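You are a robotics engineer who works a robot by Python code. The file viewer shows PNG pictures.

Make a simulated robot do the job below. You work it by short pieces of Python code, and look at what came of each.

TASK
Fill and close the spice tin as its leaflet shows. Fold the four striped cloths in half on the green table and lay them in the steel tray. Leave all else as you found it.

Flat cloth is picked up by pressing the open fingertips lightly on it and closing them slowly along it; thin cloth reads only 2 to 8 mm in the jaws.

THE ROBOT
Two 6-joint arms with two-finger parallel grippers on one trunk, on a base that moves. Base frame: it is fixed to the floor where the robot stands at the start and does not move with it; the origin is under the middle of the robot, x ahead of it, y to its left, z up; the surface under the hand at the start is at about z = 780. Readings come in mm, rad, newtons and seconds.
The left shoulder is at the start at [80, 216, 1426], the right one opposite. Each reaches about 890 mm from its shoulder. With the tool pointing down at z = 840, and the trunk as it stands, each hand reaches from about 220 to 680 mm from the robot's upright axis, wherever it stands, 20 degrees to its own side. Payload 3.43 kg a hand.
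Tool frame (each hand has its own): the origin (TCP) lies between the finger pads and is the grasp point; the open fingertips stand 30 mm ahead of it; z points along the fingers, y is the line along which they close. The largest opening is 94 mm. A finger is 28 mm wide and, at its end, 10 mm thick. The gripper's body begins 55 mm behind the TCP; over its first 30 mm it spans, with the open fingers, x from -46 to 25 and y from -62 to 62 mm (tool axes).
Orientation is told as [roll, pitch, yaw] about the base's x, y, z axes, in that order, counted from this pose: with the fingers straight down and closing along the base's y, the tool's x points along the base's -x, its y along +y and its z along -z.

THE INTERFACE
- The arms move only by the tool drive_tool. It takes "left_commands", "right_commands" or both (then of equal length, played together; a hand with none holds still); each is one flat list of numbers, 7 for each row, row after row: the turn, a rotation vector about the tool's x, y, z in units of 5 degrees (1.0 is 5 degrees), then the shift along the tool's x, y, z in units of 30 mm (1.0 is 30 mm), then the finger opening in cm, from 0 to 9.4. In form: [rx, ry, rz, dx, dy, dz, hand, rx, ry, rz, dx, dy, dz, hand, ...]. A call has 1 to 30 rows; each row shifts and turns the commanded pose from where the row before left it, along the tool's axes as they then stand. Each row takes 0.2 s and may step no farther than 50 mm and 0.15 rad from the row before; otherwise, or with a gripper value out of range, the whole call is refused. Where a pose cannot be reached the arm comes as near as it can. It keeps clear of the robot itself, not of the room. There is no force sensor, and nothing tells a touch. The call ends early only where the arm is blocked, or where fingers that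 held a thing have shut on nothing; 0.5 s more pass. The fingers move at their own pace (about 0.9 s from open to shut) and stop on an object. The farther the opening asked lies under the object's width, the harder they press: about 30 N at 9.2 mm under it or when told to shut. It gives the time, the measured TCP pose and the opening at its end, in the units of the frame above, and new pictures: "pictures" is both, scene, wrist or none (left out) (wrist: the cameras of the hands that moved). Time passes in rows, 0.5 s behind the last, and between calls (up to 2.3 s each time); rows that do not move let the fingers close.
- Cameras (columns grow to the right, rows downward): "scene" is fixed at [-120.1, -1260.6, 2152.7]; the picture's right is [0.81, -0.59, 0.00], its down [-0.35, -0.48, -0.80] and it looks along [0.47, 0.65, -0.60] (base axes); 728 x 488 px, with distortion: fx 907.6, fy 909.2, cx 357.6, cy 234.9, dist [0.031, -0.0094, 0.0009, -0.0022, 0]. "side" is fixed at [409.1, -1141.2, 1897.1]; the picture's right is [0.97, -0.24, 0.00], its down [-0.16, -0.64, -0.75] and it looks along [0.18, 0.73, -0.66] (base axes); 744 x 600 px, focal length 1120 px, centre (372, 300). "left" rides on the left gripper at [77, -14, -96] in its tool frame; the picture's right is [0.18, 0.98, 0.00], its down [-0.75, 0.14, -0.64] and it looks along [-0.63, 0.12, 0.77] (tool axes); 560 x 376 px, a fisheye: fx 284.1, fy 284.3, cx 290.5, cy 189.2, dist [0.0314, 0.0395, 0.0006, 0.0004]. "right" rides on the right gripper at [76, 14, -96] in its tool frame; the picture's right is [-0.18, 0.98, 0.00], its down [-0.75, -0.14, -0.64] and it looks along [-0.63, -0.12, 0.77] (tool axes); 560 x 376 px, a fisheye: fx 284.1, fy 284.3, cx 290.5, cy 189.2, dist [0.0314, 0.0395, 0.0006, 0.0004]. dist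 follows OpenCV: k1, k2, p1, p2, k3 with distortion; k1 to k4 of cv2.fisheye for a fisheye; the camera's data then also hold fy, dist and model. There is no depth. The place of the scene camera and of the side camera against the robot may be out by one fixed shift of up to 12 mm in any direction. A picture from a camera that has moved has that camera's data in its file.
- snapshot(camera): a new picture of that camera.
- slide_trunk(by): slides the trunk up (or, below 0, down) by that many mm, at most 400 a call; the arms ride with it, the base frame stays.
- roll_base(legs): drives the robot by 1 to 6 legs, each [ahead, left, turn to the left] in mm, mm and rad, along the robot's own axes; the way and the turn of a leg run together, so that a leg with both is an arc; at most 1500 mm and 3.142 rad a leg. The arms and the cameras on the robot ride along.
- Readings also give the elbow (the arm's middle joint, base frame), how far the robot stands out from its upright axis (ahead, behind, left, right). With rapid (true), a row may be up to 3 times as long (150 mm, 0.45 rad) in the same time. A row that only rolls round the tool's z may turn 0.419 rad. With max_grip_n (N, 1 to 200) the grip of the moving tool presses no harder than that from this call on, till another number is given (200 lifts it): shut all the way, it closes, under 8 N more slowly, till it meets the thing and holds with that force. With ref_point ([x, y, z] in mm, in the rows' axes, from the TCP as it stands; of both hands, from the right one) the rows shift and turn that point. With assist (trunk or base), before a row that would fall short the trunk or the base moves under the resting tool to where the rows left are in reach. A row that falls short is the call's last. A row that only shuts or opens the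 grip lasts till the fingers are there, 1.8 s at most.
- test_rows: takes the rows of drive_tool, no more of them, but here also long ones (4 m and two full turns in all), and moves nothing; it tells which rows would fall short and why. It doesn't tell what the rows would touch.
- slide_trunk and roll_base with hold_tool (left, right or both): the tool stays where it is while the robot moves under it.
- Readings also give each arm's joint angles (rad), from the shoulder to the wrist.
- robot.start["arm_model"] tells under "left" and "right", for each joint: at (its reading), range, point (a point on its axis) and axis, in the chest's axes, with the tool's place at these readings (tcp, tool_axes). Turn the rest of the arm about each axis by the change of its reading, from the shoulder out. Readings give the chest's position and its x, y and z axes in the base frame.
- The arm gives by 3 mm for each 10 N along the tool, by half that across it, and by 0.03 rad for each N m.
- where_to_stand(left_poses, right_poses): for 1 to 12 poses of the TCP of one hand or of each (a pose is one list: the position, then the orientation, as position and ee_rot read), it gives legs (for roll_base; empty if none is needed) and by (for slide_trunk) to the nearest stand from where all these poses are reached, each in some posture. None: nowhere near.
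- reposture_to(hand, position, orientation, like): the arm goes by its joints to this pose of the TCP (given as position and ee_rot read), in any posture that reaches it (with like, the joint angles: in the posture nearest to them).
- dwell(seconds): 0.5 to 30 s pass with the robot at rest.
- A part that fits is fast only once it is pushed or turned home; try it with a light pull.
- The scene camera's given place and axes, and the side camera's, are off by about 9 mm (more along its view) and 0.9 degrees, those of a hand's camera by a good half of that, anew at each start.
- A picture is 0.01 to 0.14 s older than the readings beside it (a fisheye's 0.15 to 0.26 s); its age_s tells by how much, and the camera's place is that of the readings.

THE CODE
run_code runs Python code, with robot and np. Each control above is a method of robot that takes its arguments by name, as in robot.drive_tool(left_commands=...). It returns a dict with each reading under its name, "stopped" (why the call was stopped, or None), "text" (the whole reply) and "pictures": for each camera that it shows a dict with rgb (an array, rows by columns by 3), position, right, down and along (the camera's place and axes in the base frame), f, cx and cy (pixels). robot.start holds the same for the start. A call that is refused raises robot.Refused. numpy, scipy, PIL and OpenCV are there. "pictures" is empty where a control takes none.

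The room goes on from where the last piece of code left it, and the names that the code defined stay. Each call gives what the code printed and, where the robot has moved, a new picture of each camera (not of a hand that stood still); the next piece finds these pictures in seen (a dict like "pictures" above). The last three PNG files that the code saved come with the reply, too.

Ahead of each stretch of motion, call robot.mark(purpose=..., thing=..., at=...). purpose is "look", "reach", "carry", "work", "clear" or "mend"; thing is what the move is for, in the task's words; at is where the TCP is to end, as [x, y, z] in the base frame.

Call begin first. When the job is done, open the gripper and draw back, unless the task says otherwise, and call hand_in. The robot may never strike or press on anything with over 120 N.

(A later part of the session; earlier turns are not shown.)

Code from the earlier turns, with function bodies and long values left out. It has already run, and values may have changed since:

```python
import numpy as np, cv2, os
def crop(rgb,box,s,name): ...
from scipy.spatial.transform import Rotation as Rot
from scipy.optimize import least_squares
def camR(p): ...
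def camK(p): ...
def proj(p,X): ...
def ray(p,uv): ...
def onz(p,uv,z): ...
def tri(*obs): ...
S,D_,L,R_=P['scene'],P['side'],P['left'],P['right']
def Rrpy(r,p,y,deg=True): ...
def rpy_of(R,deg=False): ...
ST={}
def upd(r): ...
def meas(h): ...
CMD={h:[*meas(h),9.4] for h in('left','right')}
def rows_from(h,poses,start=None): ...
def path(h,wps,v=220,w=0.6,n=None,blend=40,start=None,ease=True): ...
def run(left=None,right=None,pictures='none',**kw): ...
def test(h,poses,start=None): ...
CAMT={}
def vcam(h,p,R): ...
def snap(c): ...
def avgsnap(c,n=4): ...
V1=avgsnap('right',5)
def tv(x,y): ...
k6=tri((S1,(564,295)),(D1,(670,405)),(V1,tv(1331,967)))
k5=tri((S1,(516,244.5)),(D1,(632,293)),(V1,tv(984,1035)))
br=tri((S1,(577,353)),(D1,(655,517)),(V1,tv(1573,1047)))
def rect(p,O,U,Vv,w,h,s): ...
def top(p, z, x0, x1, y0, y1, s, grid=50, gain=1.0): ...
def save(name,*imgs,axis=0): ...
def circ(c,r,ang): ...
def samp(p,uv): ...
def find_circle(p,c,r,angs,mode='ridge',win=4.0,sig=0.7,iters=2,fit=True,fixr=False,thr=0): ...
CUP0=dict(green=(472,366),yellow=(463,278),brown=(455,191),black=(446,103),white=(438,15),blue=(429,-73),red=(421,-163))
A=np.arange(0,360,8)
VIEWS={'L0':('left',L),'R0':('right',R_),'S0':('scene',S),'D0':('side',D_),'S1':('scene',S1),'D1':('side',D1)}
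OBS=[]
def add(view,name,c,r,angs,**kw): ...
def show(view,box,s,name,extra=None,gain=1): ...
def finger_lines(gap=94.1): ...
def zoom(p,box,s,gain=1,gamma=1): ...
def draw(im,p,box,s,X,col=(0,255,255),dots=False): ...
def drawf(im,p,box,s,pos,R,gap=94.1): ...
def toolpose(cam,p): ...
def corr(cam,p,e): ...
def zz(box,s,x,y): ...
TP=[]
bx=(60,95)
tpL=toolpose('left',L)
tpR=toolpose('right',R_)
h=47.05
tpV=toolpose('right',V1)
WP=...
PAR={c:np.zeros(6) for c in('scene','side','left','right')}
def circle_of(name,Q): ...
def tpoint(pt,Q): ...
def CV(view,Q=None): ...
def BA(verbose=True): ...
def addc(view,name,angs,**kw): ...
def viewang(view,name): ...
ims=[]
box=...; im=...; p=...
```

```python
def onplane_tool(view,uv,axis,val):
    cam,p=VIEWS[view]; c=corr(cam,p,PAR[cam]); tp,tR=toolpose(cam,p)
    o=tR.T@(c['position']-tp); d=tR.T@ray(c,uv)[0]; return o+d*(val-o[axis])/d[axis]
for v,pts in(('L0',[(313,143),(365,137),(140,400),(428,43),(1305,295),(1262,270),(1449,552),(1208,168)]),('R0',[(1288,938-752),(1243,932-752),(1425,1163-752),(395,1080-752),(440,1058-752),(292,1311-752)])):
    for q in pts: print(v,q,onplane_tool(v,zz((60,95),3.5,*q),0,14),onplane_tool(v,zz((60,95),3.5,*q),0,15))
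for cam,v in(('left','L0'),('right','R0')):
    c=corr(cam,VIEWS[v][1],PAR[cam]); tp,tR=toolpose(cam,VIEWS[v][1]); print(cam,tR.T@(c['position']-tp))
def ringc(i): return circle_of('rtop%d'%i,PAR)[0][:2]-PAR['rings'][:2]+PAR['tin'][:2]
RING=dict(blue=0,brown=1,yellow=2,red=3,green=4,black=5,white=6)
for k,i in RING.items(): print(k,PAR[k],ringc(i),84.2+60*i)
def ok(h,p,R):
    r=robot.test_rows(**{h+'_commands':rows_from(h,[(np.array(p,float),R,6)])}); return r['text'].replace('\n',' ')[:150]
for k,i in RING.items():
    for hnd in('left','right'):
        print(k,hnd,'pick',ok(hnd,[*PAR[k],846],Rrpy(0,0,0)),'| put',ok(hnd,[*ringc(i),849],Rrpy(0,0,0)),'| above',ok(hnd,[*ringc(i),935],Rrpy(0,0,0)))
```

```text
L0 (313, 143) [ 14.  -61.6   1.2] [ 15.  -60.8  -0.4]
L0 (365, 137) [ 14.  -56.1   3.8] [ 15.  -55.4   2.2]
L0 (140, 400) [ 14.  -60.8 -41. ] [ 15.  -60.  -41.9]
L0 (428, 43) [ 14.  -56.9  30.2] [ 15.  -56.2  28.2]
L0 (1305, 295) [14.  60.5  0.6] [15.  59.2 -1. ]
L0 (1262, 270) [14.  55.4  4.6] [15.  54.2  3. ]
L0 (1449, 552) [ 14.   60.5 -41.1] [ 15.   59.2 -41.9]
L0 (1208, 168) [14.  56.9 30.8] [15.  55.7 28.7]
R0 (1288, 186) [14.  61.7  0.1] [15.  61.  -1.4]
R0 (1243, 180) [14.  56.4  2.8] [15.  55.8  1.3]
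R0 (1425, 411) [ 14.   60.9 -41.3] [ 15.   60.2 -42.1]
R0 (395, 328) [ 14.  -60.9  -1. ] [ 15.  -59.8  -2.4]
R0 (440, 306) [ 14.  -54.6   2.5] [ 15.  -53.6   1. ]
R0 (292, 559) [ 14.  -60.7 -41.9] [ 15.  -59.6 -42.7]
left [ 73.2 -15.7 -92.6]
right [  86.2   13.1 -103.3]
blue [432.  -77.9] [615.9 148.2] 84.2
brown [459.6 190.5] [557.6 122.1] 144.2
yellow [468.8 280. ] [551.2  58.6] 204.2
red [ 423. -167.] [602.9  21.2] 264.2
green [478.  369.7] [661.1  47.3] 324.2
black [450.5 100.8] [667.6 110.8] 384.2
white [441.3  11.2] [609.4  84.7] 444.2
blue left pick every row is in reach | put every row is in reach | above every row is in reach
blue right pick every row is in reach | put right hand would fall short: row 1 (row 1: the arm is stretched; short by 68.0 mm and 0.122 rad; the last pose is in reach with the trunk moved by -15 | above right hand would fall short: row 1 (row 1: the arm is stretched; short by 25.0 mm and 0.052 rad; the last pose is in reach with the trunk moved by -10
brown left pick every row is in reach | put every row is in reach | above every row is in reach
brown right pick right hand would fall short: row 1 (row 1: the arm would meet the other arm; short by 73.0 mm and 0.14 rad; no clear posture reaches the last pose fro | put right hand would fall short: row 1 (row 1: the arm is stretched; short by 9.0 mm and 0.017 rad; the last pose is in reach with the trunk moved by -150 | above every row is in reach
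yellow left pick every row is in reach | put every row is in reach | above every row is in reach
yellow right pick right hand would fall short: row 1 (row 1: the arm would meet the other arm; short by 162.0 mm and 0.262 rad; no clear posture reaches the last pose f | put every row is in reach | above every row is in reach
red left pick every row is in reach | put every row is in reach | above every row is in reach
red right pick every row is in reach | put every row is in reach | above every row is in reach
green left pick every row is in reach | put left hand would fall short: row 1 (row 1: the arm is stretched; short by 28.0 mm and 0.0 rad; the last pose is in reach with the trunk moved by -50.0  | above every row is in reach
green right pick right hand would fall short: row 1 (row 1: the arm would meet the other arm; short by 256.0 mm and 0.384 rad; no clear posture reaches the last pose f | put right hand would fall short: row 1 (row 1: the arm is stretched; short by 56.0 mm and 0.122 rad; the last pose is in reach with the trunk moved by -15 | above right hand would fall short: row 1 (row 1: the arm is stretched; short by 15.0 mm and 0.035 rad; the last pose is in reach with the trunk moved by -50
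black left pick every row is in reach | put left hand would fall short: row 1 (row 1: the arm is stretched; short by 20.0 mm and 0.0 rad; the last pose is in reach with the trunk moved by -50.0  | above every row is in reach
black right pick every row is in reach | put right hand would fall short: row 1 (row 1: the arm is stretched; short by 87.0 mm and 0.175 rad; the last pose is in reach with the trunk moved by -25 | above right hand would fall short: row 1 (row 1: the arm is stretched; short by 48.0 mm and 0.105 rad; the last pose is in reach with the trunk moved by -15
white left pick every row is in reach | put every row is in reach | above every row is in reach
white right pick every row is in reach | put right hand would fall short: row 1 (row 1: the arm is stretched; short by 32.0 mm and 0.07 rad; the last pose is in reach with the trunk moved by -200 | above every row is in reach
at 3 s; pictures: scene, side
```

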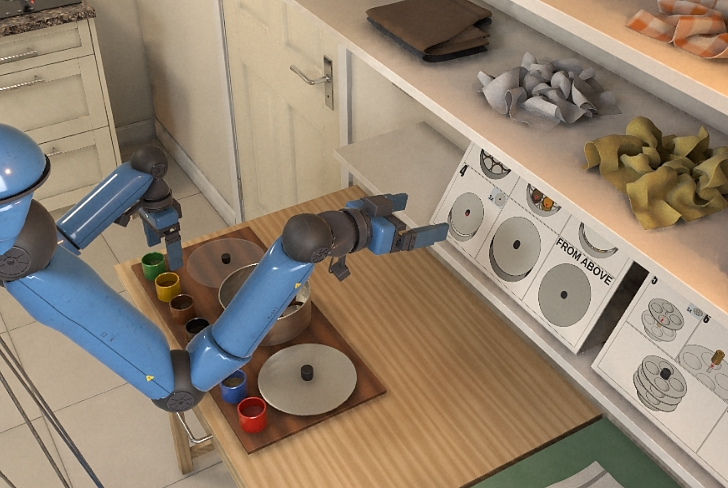

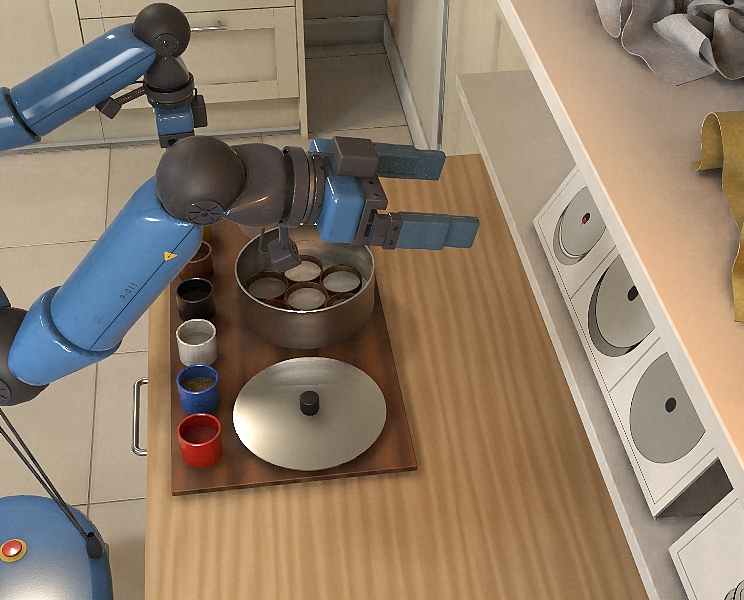

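```python
def go(h,wps,pictures='none',check=True,kw={},**k):
    pp=path(h,wps,**k)
    if check:
        t=test(h,pp)
        if not t.startswith('every row'): print('NOT MOVED:',t); return None
    return run(**{h:pp},pictures=pictures,**kw)
def grip(h,g,n=1,**kw):
    p,R,_=CMD[h]; return run(**{h:[(p,R,g)]*n},**kw)
def newview(name,cam,n=2):
    snap(cam); VIEWS[name]=(cam,avgsnap(cam,n)); return CV(name)
w=PAR['white']
robot.mark(purpose='reach',thing='white spice cup',at=[float(w[0]),float(w[1]),846.])
go('left',[([450,60,935],None,None),([*w,890],Rrpy(0,0,0),7.6)])
p=newview('L1','left')
for k in('white','black','blue'): addc('L1',k,A)
addc('L1','tin',range(0,360,4))
box=(0,0,560,280); im=zoom(p,box,3)
for k in('white','black','blue','tin','lid'): draw(im,p,box,3,circ(*circle_of(k,PAR),range(0,360,6)),dots=True)
save('a.png',im)
```

```text
left t 5.2 at [441.1  10.4 890.2] rpy [ 0.1 -0.2  0.1] gap 75.9 err [-0.2 -0.8  0.2] rot err 0.28
L1 white [-0.9 -1.9  0. ] r 25.5 rms 0.23 n 45
L1 black [-1.9 -2.8  0. ] r 25.4 rms 0.42 n 29
L1 blue [-0.7 -1.5  0. ] r 25.6 rms 0.19 n 39
L1 tin [-0.7 -0.7  0. ] r 98.0 rms 1.08 n 55
at 5 s; pictures: scene, left, side, a.png
```

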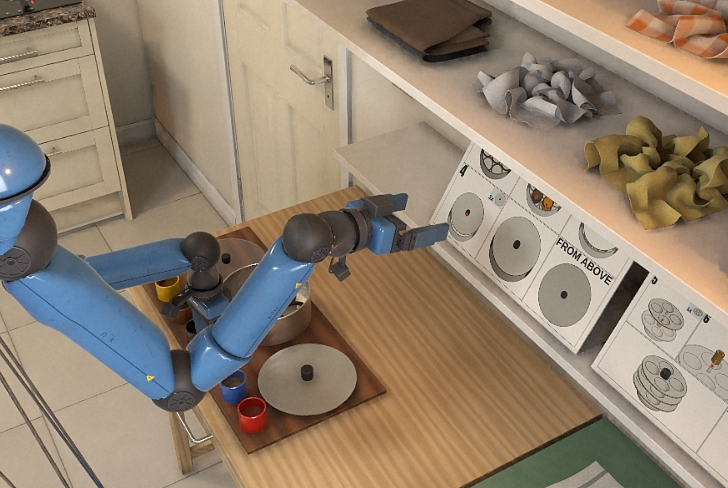

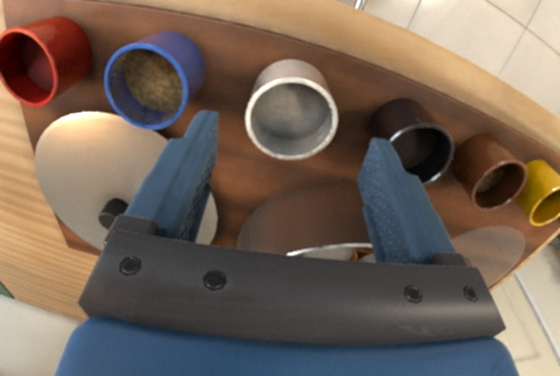

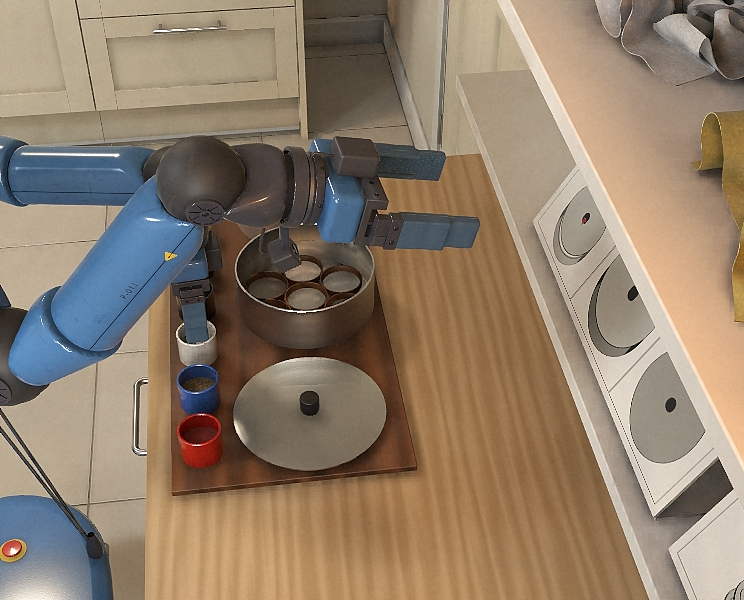

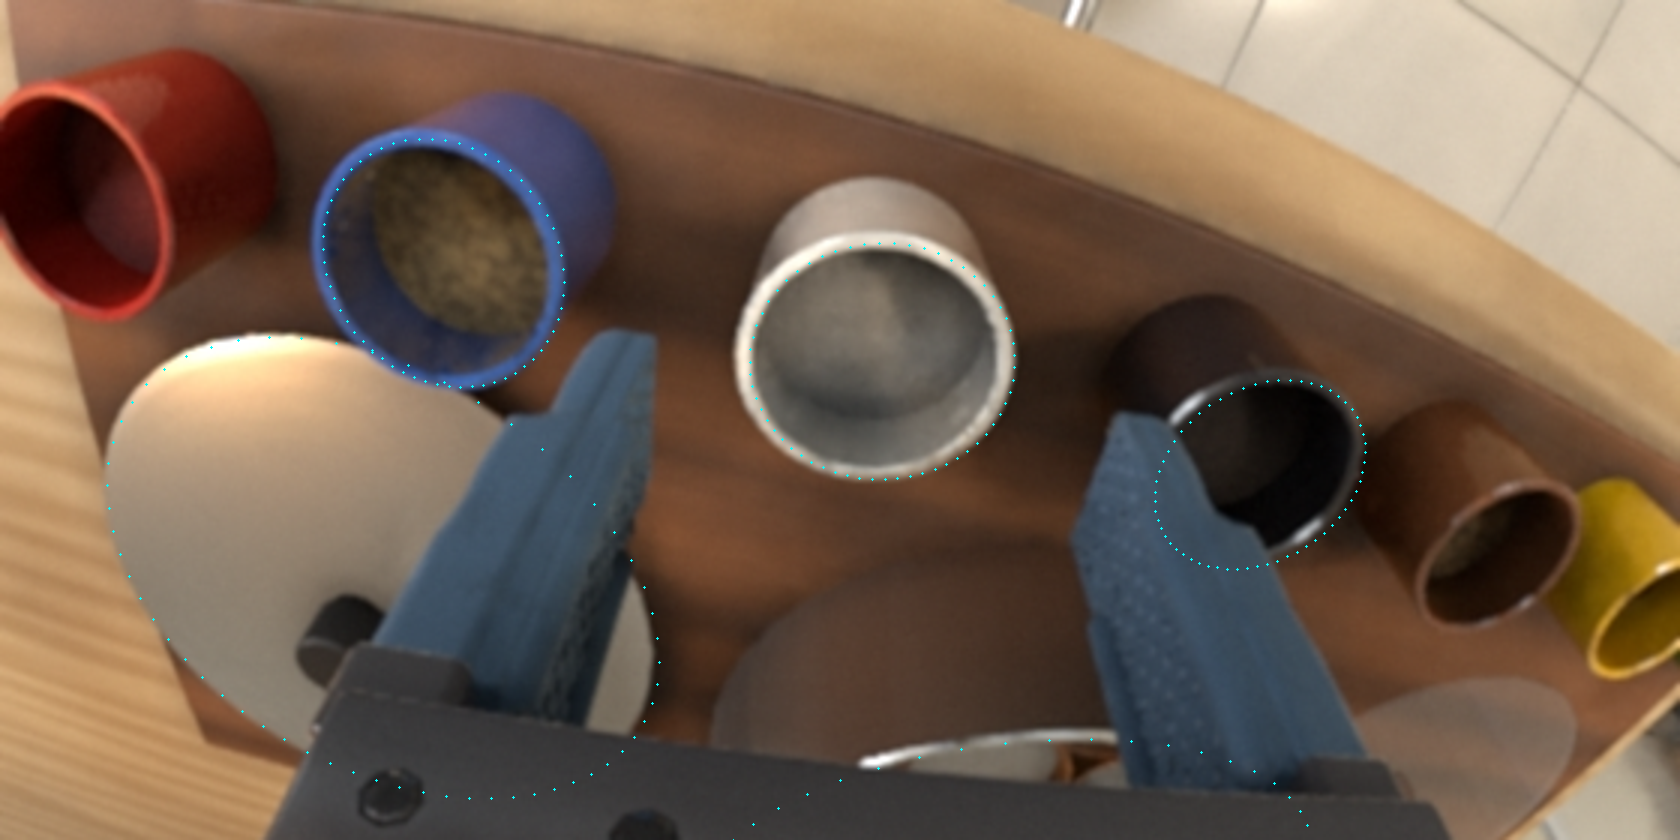

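```python
OBS[:]=[o for o in OBS if o[0]!='L1']
addc('L1','white',A); addc('L1','blue',A); addc('L1','red',range(-30,250,8)); addc('L1','black',range(70,220,8)); addc('L1','brown',A); addc('L1','tin',range(178,226,3)); addc('L1','lid',range(170,320,5),mode='fall')
BA()
print(toolpose('left',VIEWS['L1'][1])[0],meas('left')[0],ST['robot x, y, heading'],ST['chest position'])
```

```text
L1 white [-0.9 -1.9  0. ] r 25.5 rms 0.23 n 45
L1 blue [-0.7 -1.5  0. ] r 25.6 rms 0.19 n 39
L1 red [-0.7 -1.   0. ] r 25.1 rms 0.18 n 30
L1 black [-2.4 -1.5  0. ] r 24.3 rms 0.24 n 18
L1 brown [-1.2 -3.9  0. ] r 25.5 rms 0.25 n 42
L1 tin [ 1.  -1.9  0. ] r 101.1 rms 0.16 n 12
L1 lid [-0.5 -1.2  0. ] r 101.6 rms 0.20 n 20
L0 green 0.18 0.29 | L0 yellow 0.03 0.21 | L0 brown 0.11 0.23 | L0 black 0.13 0.47 | L0 white -0.08 0.18 | S1 green 0.89 0.91 | S1 yellow 0.06 0.63 | S1 brown 0.27 0.73 | S0 white -0.11 0.61 | S0 blue -0.03 0.48 | S0 red 0.10 0.31 | D1 black -0.02 0.46 | D1 white 0.10 0.38 | D1 blue -0.09 0.49 | D1 red 0.01 0.27 | L0 tin 0.16 0.24 | R0 tin -0.06 0.21 | D1 tin -0.03 0.30 | S1 tin -0.23 0.41 | R0 lid -0.01 0.23 | S1 lid -0.03 0.45 | D1 lid -0.23 0.28 | L0 lid 0.08 0.28 | L0 clear 0.10 0.30 | S1 clear -0.28 0.50 | R0 rbot0 -0.10 0.40 | R0 rtop0 -0.14 0.51 | R0 rbot1 0.14 0.24 | R0 rbot4 0.18 0.37 | R0 rbot5 0.01 0.25 | R0 rtop5 0.41 0.49 | R0 rbot6 -0.06 0.33 | R0 rtop6 0.32 0.34 | D1 rbot1 -0.25 0.30 | D1 rbot5 -0.33 0.62 | D1 rtop5 -0.44 0.43 | D1 rbot6 -0.54 0.54 | D1 rtop6 -0.60 0.44 | L1 white -0.16 0.23 | L1 blue -0.12 0.19 | L1 red -0.40 0.30 | L1 black -0.02 0.45 | L1 brown -0.07 0.26 | L1 tin -0.01 0.26 | L1 lid 0.02 0.25 | L0 [ 0.8 -0.1] L0 [ 1.3 -0.7] L0 [-0.6  0.2] L0 [-0.8  0.4] L0 [-1.6  0.5] L0 [0.2 0.8] L0 [ 0.  -0.1] L0 [ 0.  -0.2] L0 [0. 0.] L0 [-0.1  0.1] L0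 [-0.5 -0.5] L0 [0.  0.4] R0 [ 1.6 -0.7] R0 [ 2.2 -0.6] R0 [-0.5 -0.1] R0 [-0.5 -0. ] R0 [-0.3 -1.5] R0 [0.5 0.5] R0 [-0.  -0.1] R0 [-0.1  0.1] R0 [-0.   0.1] R0 [0.1 0. ] R0 [-0.3  0.5] R0 [-0.9 -0.3] D1 [ 0.2 -0.1] D1 [-0.5  0.7] D1 [-0.5 -0.7] D1 [-0.1 -0.2] D1 [-0.2  0.3] D1 [-0.3 -0.1] S1 [ 0.7 -0.5] S1 [0.1 0. ] S1 [ 0.1 -0.3] S1 [0.4 0.2] S1 [0.2 0.5] S1 [-0.3  0.1] S1 [-0.2 -0.2] S1 [ 0.2 -0.3] S1 [-0.5 -0.1] S1 [-0.  -0.2] S0 [-0.3  0.3] S0 [-0.5 -0.7] S0 [-0.2  0.5] S0 [-0.1 -0.5] D0 [ 1.3 -0. ] D0 [-0.3 -1.4] S1 k6 [-0.1 -0.2] D1 k6 [ 0.2 -0.2] V1 k6 [-0.5 -0.3] S1 k5 [0.2 0.2] D1 k5 [-0.  -0.7] V1 k5 [-0.5 -0.4] S1 br [-0.2  0.2] D1 br [-0.2  0.4] V1 br [0.6 0.3] 
scene [1.0, 6.77, -1.37, 0.15, -0.16, -0.65] +- [2.8, 2.4, 3.2, 0.1, 0.1, 0.1]
side [-4.9, 3.57, 6.41, 0.25, -0.3, 0.02] +- [1.7, 1.3, 2.5, 0.1, 0.1, 0.1]
left [-1.01, 0.63, 4.76, -0.07, -0.21, -0.46] +- [0.3, 0.4, 0.6, 0.1, 0.1, 0.1]
right [-3.75, -2.39, -12.63, -0.01, 0.43, -0.11] +- [0.3, 0.5, 0.7, 0.1, 0.1, 0.1]
green [477.79, 369.47] +- [0.6, 0.8]
yellow [468.66, 279.79] +- [0.5, 0.6]
brown [459.5, 190.09] +- [0.5, 0.5]
black [450.3, 100.61] +- [0.4, 0.4]
white [441.1, 10.86] +- [0.4, 0.4]
blue [431.87, -78.31] +- [0.5, 0.4]
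red [422.81, -167.7] +- [0.5, 0.5]
cup [831.84, 25.86] +- [0.8, 0.1]
tin [609.36, 84.39, 859.5, 98.75] +- [0.5, 0.5, 0.8, 0.2]
lid [570.15, -137.52, 797.12, 101.32] +- [0.5, 0.5, 0.9, 0.2]
clear [633.02, 303.25, 790.24, 95.46] +- [1.2, 0.8, 1.4, 0.5]
scr [23.85, 39.53, 21.71, -63.14] +- [0.8, 0.6, 0.3, 0.8]
body [22.23, 48.12, -53.77] +- [1.0, 0.9, 1.0]
k6 [821.58, -547.72, 1171.38] +- [1.2, 1.1, 1.2]
k5 [841.69, -415.16, 1184.98] +- [1.3, 1.0, 1.1]
br [785.5, -619.14, 1113.45] +- [1.2, 1.1, 1.3]
tip [0.07, -0.0, -0.17] +- [0.2, 0.7, 0.5]
rings [609.42, 83.68, 63.86, 84.21] +- [0.6, 0.9, 0.2, 0.1]
ringz [799.82, 791.8, 29.34] +- [1.2, 1.3, 0.3]
[441.1  10.4 890.1] [441.1  10.4 890.2] [-1.5, 2.7, -0.004] [0.2, -0.2, 1425.7]
at 5 s; pictures: none, as the robot has not moved
```

```python
ZG=846.
w=PAR['white']
go('left',[([w[0],w[1]+0.6,ZG],None,7.0)],v=120)
grip('left',4.7,max_grip_n=25)
c=ringc(6)
robot.mark(purpose='carry',thing='white spice cup',at=[float(c[0]),float(c[1]),849.])
go('left',[([w[0]+5,w[1]+2,930],None,None),([*c,932],None,None),([*c,872],None,None)],v=170,blend=35)
p=newview('L2','left')
box=(60,0,500,280); im=zoom(p,box,3.6)
tp,tR=meas('left')
draw(im,p,box,3.6,circ(tp+[0,0,-14.2],25.9,range(0,360,6)),col=(255,0,255),dots=True)
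for k in['tin']+['rtop%d'%i for i in range(7)]: draw(im,p,box,3.6,circ(*circle_of(k,PAR),range(0,360,6)),dots=True)
save('a.png',im)
```

```text
left t 6.3 at [441.6  11.  846. ] rpy [ 0.1 -0.1  0.2] gap 71.0 err [ 0.5 -0.5  0. ] rot err 0.24
left t 7.5 at [441.4  11.4 846.1] rpy [ 0.1 -0.1  0.1] gap 52.8 err [ 0.3 -0.1  0.1] rot err 0.20
left t 10.2 at [610.1  84.8 872.1] rpy [ 0.1 -0.1  0.1] gap 52.8 err [0.7 0.4 0.1] rot err 0.20
at 10 s; pictures: scene, left, side, a.png
```

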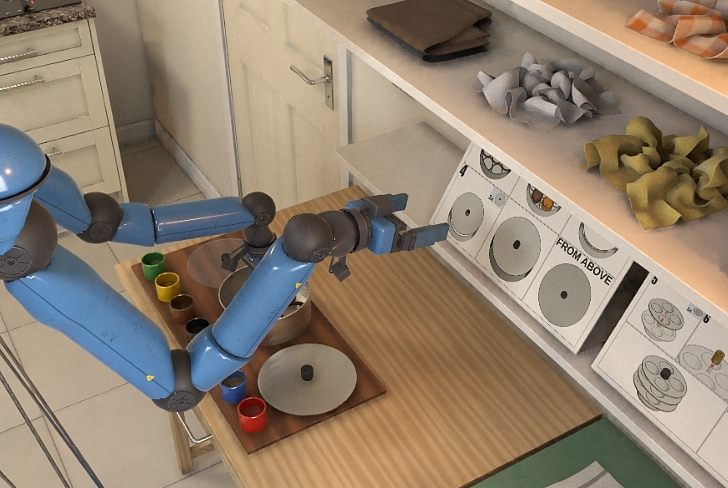

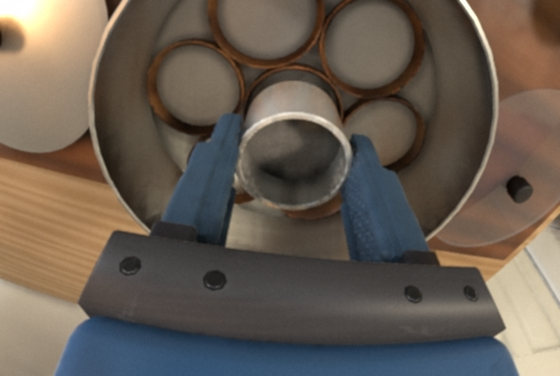

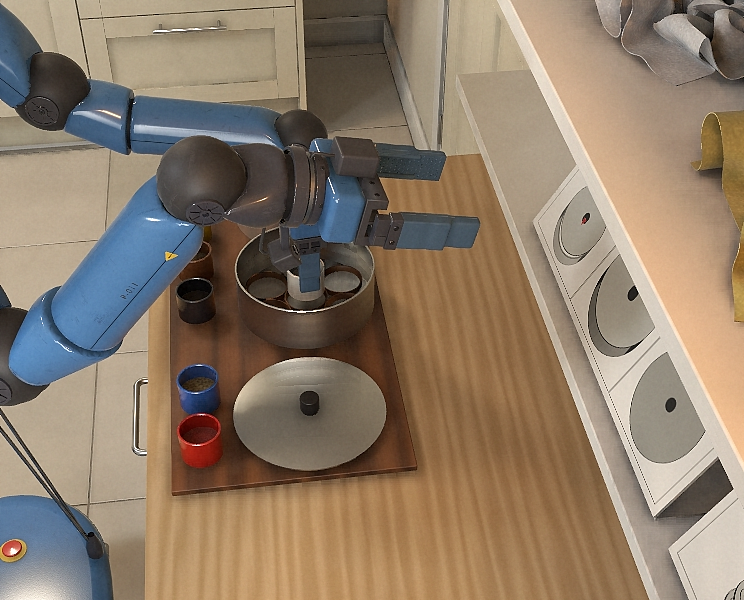

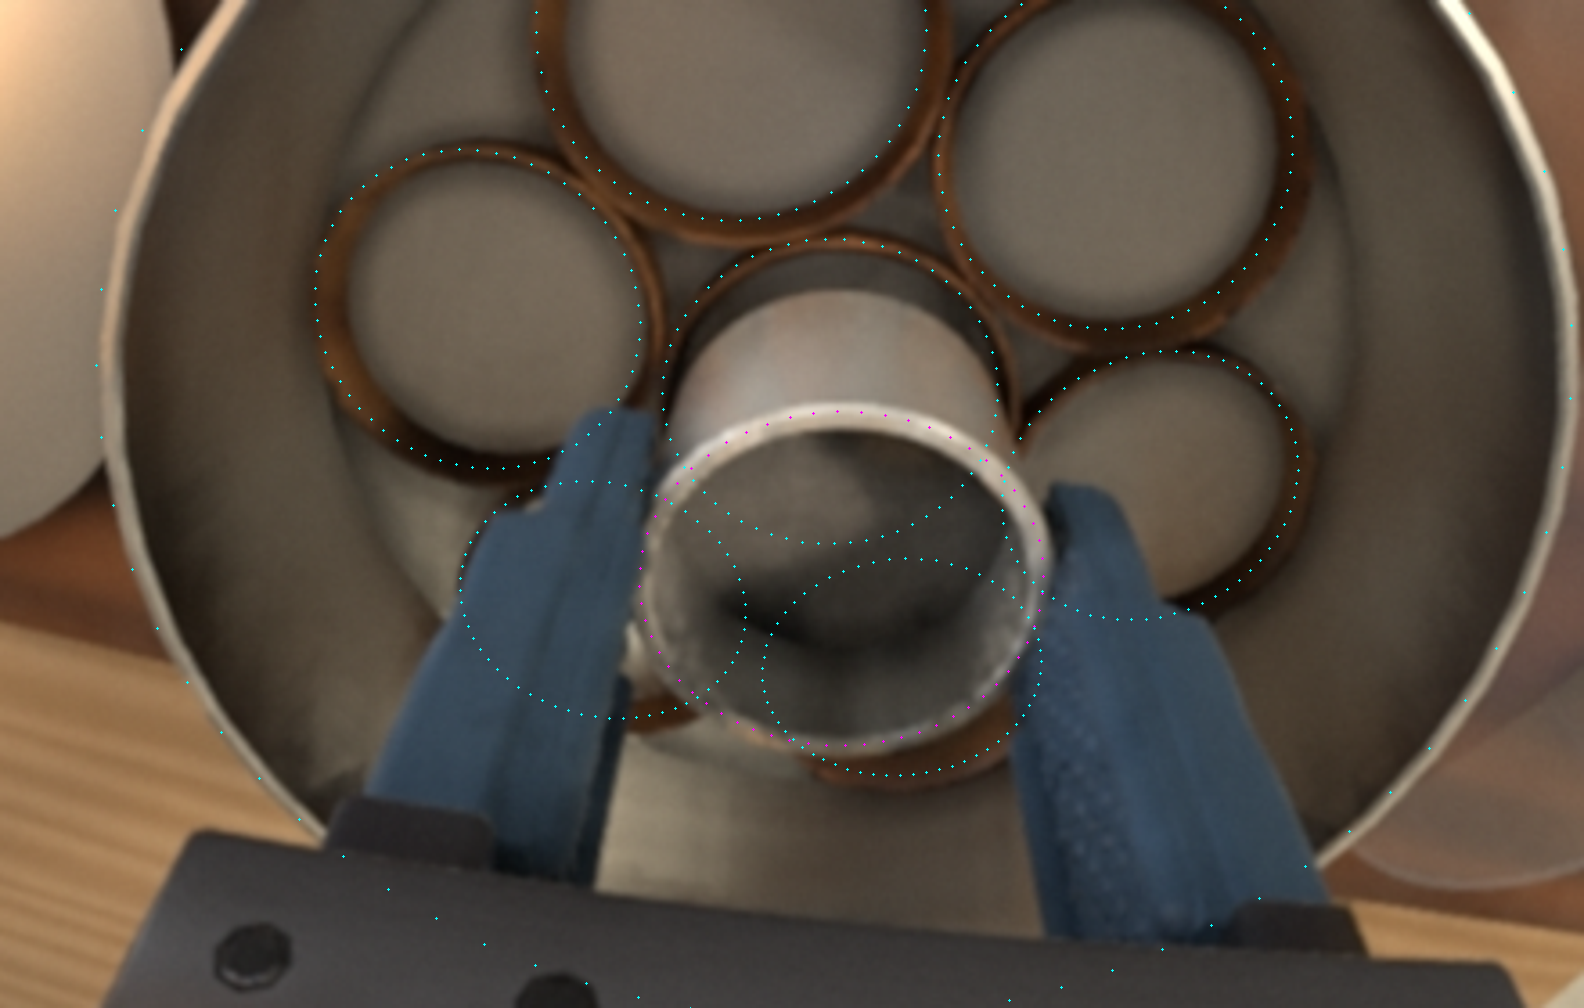

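```python
def held(view,off=(0,0),angs=range(0,360,6)):
    p=CV(view); tp,tR=toolpose(VIEWS[view][0],VIEWS[view][1])
    c=tp+tR@np.array([off[0],off[1],14.2])
    o=find_circle(p,c,25.8,angs,win=4); print('held cup',o['c'],'r %.1f'%o['r'],'rms %.2f'%o['rms'],'in tool',tR.T@(o['c']-tp)); return o
addc('L2','tin',list(range(35,140,3))+list(range(225,325,3)))
o=held('L2')
for i in(0,1,2,3):
    c,r=circle_of('rbot%d'%i,PAR); a=viewang('L2','rbot%d'%i)
    addc('L2','rbot%d'%i,a+np.arange(-70,71,7),mode='fall',win=3,fixr=True)
for i,an in((6,range(120,240,5)),(3,range(90,200,6)),(0,range(150,230,6))):
    oo=find_circle(CV('L2'),circle_of('rtop%d'%i,PAR)[0]+[0,0,2],31,an,win=3,fixr=True); print(i,oo['c'],oo['rms'],ringc(i))
BA(False)
addc('L2','tin',list(range(35,140,3))+list(range(225,325,3))); OBS.pop(); o=held('L2')
save('a.png',top(CV('L2'),802,510,710,-15,185,6,grid=10,gain=1.5))
```

```text
L2 tin [0.7 1.4 0. ] r 98.1 rms 0.27 n 50
held cup [610.4  84.3 857.9] r 25.9 rms 0.29 in tool [-0.4 -0.6 14.2]
L2 rbot0 [1.8 0.9 0. ] r 29.3 rms 0.13 n 14
L2 rbot1 [1.2 0.8 0. ] r 29.3 rms 0.23 n 18
L2 rbot2 [0.4 2.6 0. ] r 29.3 rms 0.20 n 17
L2 rbot3 [0.8 2.9 0. ] r 29.3 rms 0.27 n 17
6 [610.9  85.6 801.8] 0.14048939195911642 [609.4  84.4]
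3 [604.2  22.1 801.8] 0.17515348091175514 [602.9  20.8]
0 [612.8 144.3 801.8] 0.17504769871324652 [615.8 147.9]
scene [2.03, 6.56, -1.9, 0.16, -0.13, -0.65] +- [2.7, 2.4, 3.2, 0.1, 0.1, 0.1]
side [-5.55, 3.39, 5.12, 0.27, -0.34, -0.0] +- [1.6, 1.2, 2.5, 0.1, 0.1, 0.1]
left [-1.09, 0.67, 4.87, -0.17, -0.24, -0.44] +- [0.3, 0.4, 0.6, 0.1, 0.1, 0.1]
right [-3.68, -2.43, -12.5, -0.03, 0.44, -0.13] +- [0.3, 0.5, 0.7, 0.1, 0.1, 0.1]
green [477.71, 370.12] +- [0.6, 0.7]
yellow [468.63, 280.34] +- [0.5, 0.6]
brown [459.51, 190.55] +- [0.5, 0.5]
black [450.4, 101.0] +- [0.4, 0.4]
white [441.21, 11.17] +- [0.4, 0.4]
blue [431.98, -78.09] +- [0.4, 0.4]
red [422.94, -167.57] +- [0.5, 0.5]
cup [831.36, 25.88] +- [0.8, 0.1]
tin [609.71, 84.95, 858.87, 98.86] +- [0.5, 0.4, 0.8, 0.2]
lid [570.37, -137.24, 796.48, 101.39] +- [0.5, 0.4, 0.9, 0.2]
clear [633.04, 303.98, 789.55, 95.49] +- [1.1, 0.8, 1.4, 0.5]
scr [23.72, 39.59, 21.75, -62.95] +- [0.8, 0.6, 0.3, 0.8]
body [22.15, 48.16, -53.6] +- [1.0, 0.9, 1.0]
k6 [821.96, -547.91, 1171.11] +- [1.2, 1.1, 1.2]
k5 [842.14, -415.23, 1184.76] +- [1.3, 1.0, 1.1]
br [785.81, -619.4, 1113.09] +- [1.2, 1.1, 1.3]
tip [0.06, -0.0, -0.37] +- [0.2, 0.7, 0.5]
rings [610.08, 84.63, 64.0, 84.13] +- [0.5, 0.5, 0.2, 0.1]
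ringz [797.84, 791.26, 28.78] +- [0.9, 1.0, 0.2]
L2 tin [0.1 0.2 0. ] r 98.9 rms 0.26 n 49
held cup [609.8  83.5 857.9] r 25.9 rms 0.31 in tool [ 0.3 -1.3 14.2]
at 10 s; pictures: a.png
```

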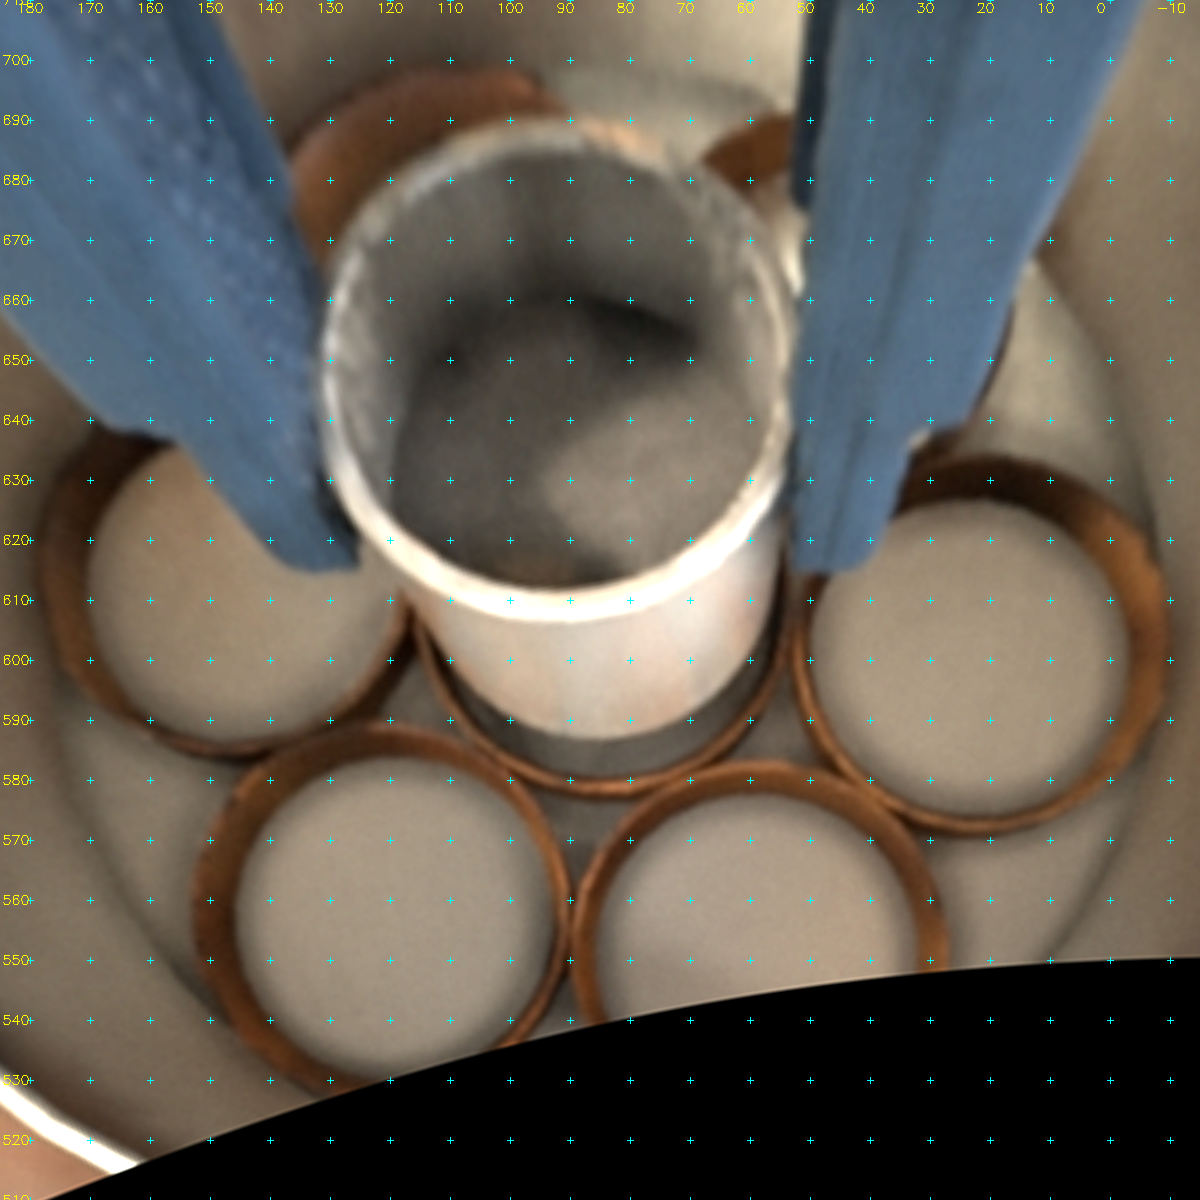

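```python
def ringc(i):
    g=PAR['rings']; a=np.radians(g[3]+60*i); return (g[:2]+PAR['tin'][:2])/2+(0 if i==6 else g[2])*np.array([np.cos(a),np.sin(a)])
def setdown(h,dxy,z=848.6,open_=5.9):
    p,R,g=CMD[h]; q=p+np.r_[dxy,0]
    run(**{h:[(q-[0,0,2],R,g)]+[(np.r_[q[:2],zz_],R,g) for zz_ in(p[2]-9,z+8,z+3,z)]})
    robot.mark(purpose='clear',thing=CUR[0],at=[float(q[0]),float(q[1]),905.])
    grip(h,open_)
CUR=['white spice cup']
setdown('left',ringc(6)-o['c'][:2],open_=6.4)
p=newview('L3','left'); o=held('L3')
box=(60,0,500,280); im=zoom(p,box,3.6)
draw(im,p,box,3.6,circ(np.r_[ringc(6),834.5],25.9,range(0,360,6)),dots=True); save('a.png',im)
```

```text
left t 11.5 at [609.8  85.6 850.1] rpy [ 0.  -0.1  0.1] gap 52.8 err [ 0.3 -0.1  1.5] rot err 0.16
left t 12.4 at [610.2  85.4 848.6] rpy [ 0.  -0.1  0.1] gap 64.0 err [ 0.7 -0.3  0. ] rot err 0.16
held cup [610.8  85.6 834.4] r 25.9 rms 0.27 in tool [-0.7  0.3 14.2]
at 12 s; pictures: scene, left, side, a.png
```

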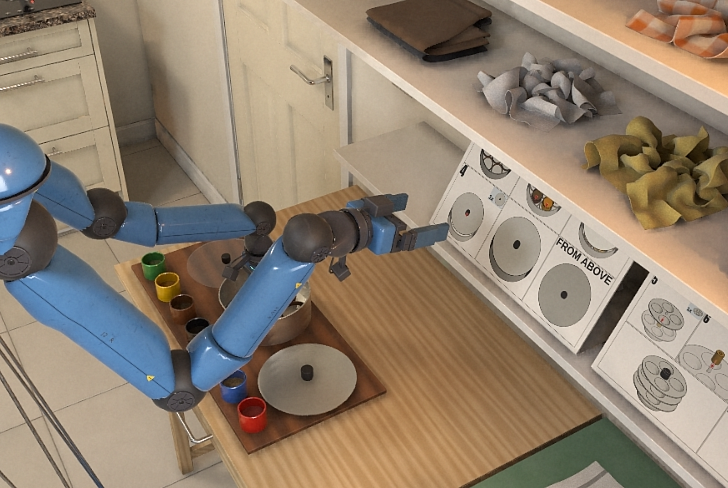

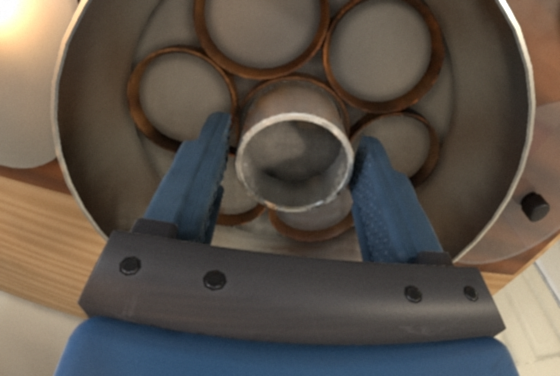

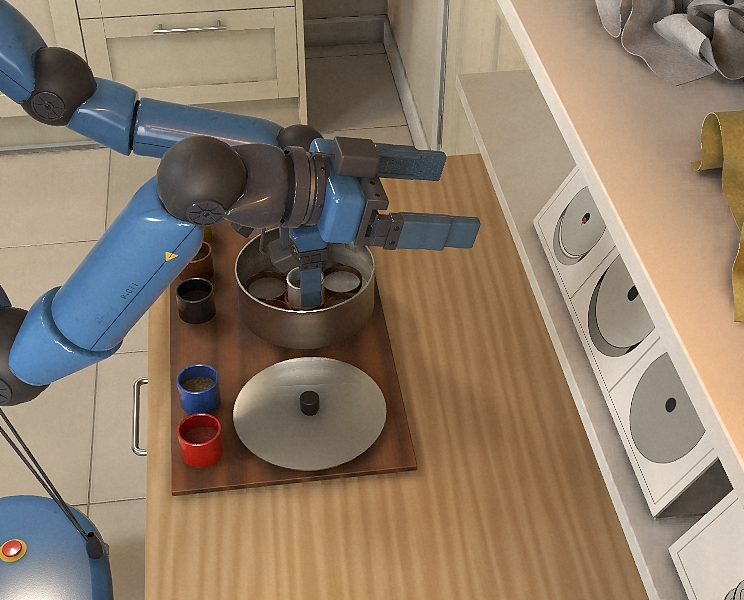

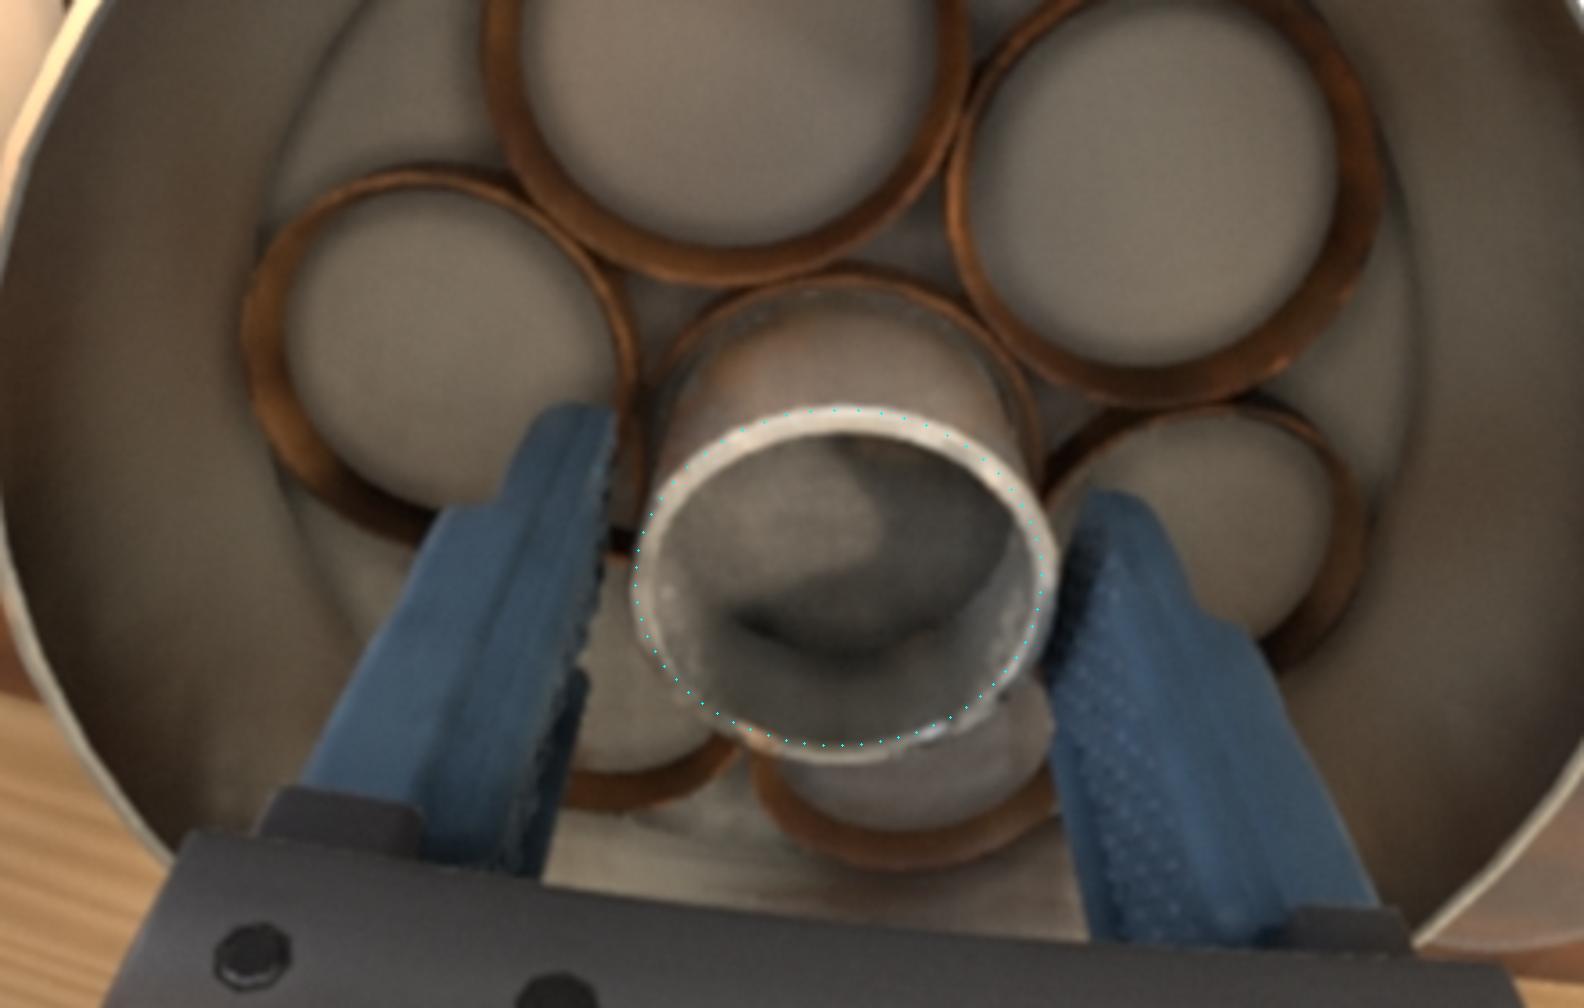

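```python
YAW=dict(red=84.1,yellow=24.1,brown=-35.9,blue=-95.9,black=24.1,green=-35.9)
DOFF=6.0
def radial(k): a=np.radians(PAR['rings'][3]+60*RING[k]); return np.array([np.cos(a),np.sin(a)])
def bias(h): return meas(h)[0]-CMD[h][0]
def lift_out(h,z=900):
    p,R,g=CMD[h]; return [(np.r_[p[:2],z],None,None)]
def fetch(k,h='left',via=[],zt=908):
    Rk=Rrpy(0,0,YAW[k]); t=PAR[k]+DOFF*radial(k)-np.array([0.4,-0.2])
    CUR[0]=k+' spice cup'
    robot.mark(purpose='reach',thing=CUR[0],at=[float(t[0]),float(t[1]),ZG])
    p=CMD[h][0]
    r=go(h,[(np.r_[p[:2],zt],None,None)]+via+[(np.r_[t,zt-6],Rk,7.2),(np.r_[t,ZG],None,None)],v=190,w=0.66,blend=22)
    if r is None or r['stopped']: return False
    grip(h,4.7,max_grip_n=25); return 50<ST[h+'_finger_gap']<56
def carry(k,h='left',via=[],zt=938,zend=872):
    t=ringc(RING[k])+DOFF*radial(k)-np.array([0.5,-0.2]); p=CMD[h][0]
    robot.mark(purpose='carry',thing=CUR[0],at=[float(t[0]),float(t[1]),849.])
    pp=path(h,[(np.r_[p[:2],zt],None,None)]+via+[(np.r_[t,zt],None,None),(np.r_[t,zt-14],None,None)],v=170,blend=26)
    Rk,g=pp[-1][1:]
    pp+= [(np.r_[t,z],Rk,g) for z in(912,898,884,875,zend) if z>=zend]
    tt=test(h,pp)
    if not tt.startswith('every'): print(tt); return None
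    return run(**{h:pp})
NV=[4]
def inspect(k,h='left',draw_=True):
    name='L%d'%NV[0]; NV[0]+=1; p=newview(name,h); tp,tR=toolpose(h,VIEWS[name][1])
    off=tR.T@np.r_[-DOFF*radial(k),0]; o=held(name,off[:2])
    c,r=circle_of('tin',PAR); ang=[]
    for a in range(0,360,3):
        u=proj(p,circ(c,r,[a]))[0]
        if 4<u[0]<555 and 4<u[1]<226 and not(130<u[0]<450 and u[1]>100): ang.append(a)
    ot=find_circle(p,c,r,ang,win=3,fixr=True); print('tin',ot['c']-c,ot['rms'],ot['n'])
    tgt=ringc(RING[k])+(ot['c']-c)[:2]; d=tgt-o['c'][:2]; print('shift',d)
    box=(20,0,540,270); im=zoom(p,box,3,gamma=0.8)
    draw(im,p,box,3,circ(o['c'],o['r'],range(0,360,6)),col=(255,0,255),dots=True); draw(im,p,box,3,circ(ot['c'],r,ang),dots=True)
    for i in range(7): draw(im,p,box,3,circ(np.r_[ringc(i)+(ot['c']-c)[:2],802],31,range(0,360,8)),dots=True)
    save('a.png',im); return d
if fetch('red'):
    carry('red'); d=inspect('red')
```

```text
left t 16.0 at [ 421.9 -173.4  846.3] rpy [-0.  -0.2 84. ] gap 70.0 err [-0.  -0.1  0.3] rot err 0.25
left t 16.9 at [ 422.4 -173.6  846.6] rpy [ 0.1 -0.2 84. ] gap 51.2 err [ 0.5 -0.3  0.6] rot err 0.28
left t 21.0 at [602.2  15.5 872.2] rpy [-0.  -0.2 84. ] gap 50.8 err [-0.   0.1  0.2] rot err 0.25
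held cup [601.   21.1 858. ] r 25.8 rms 0.40 in tool [-6.1  0.3 14.2]
tin [-2.6 -0.4  0. ] 0.17494895347952955 11
shift [-0.3 -0.4]
at 21 s; pictures: scene, left, side, a.png
```

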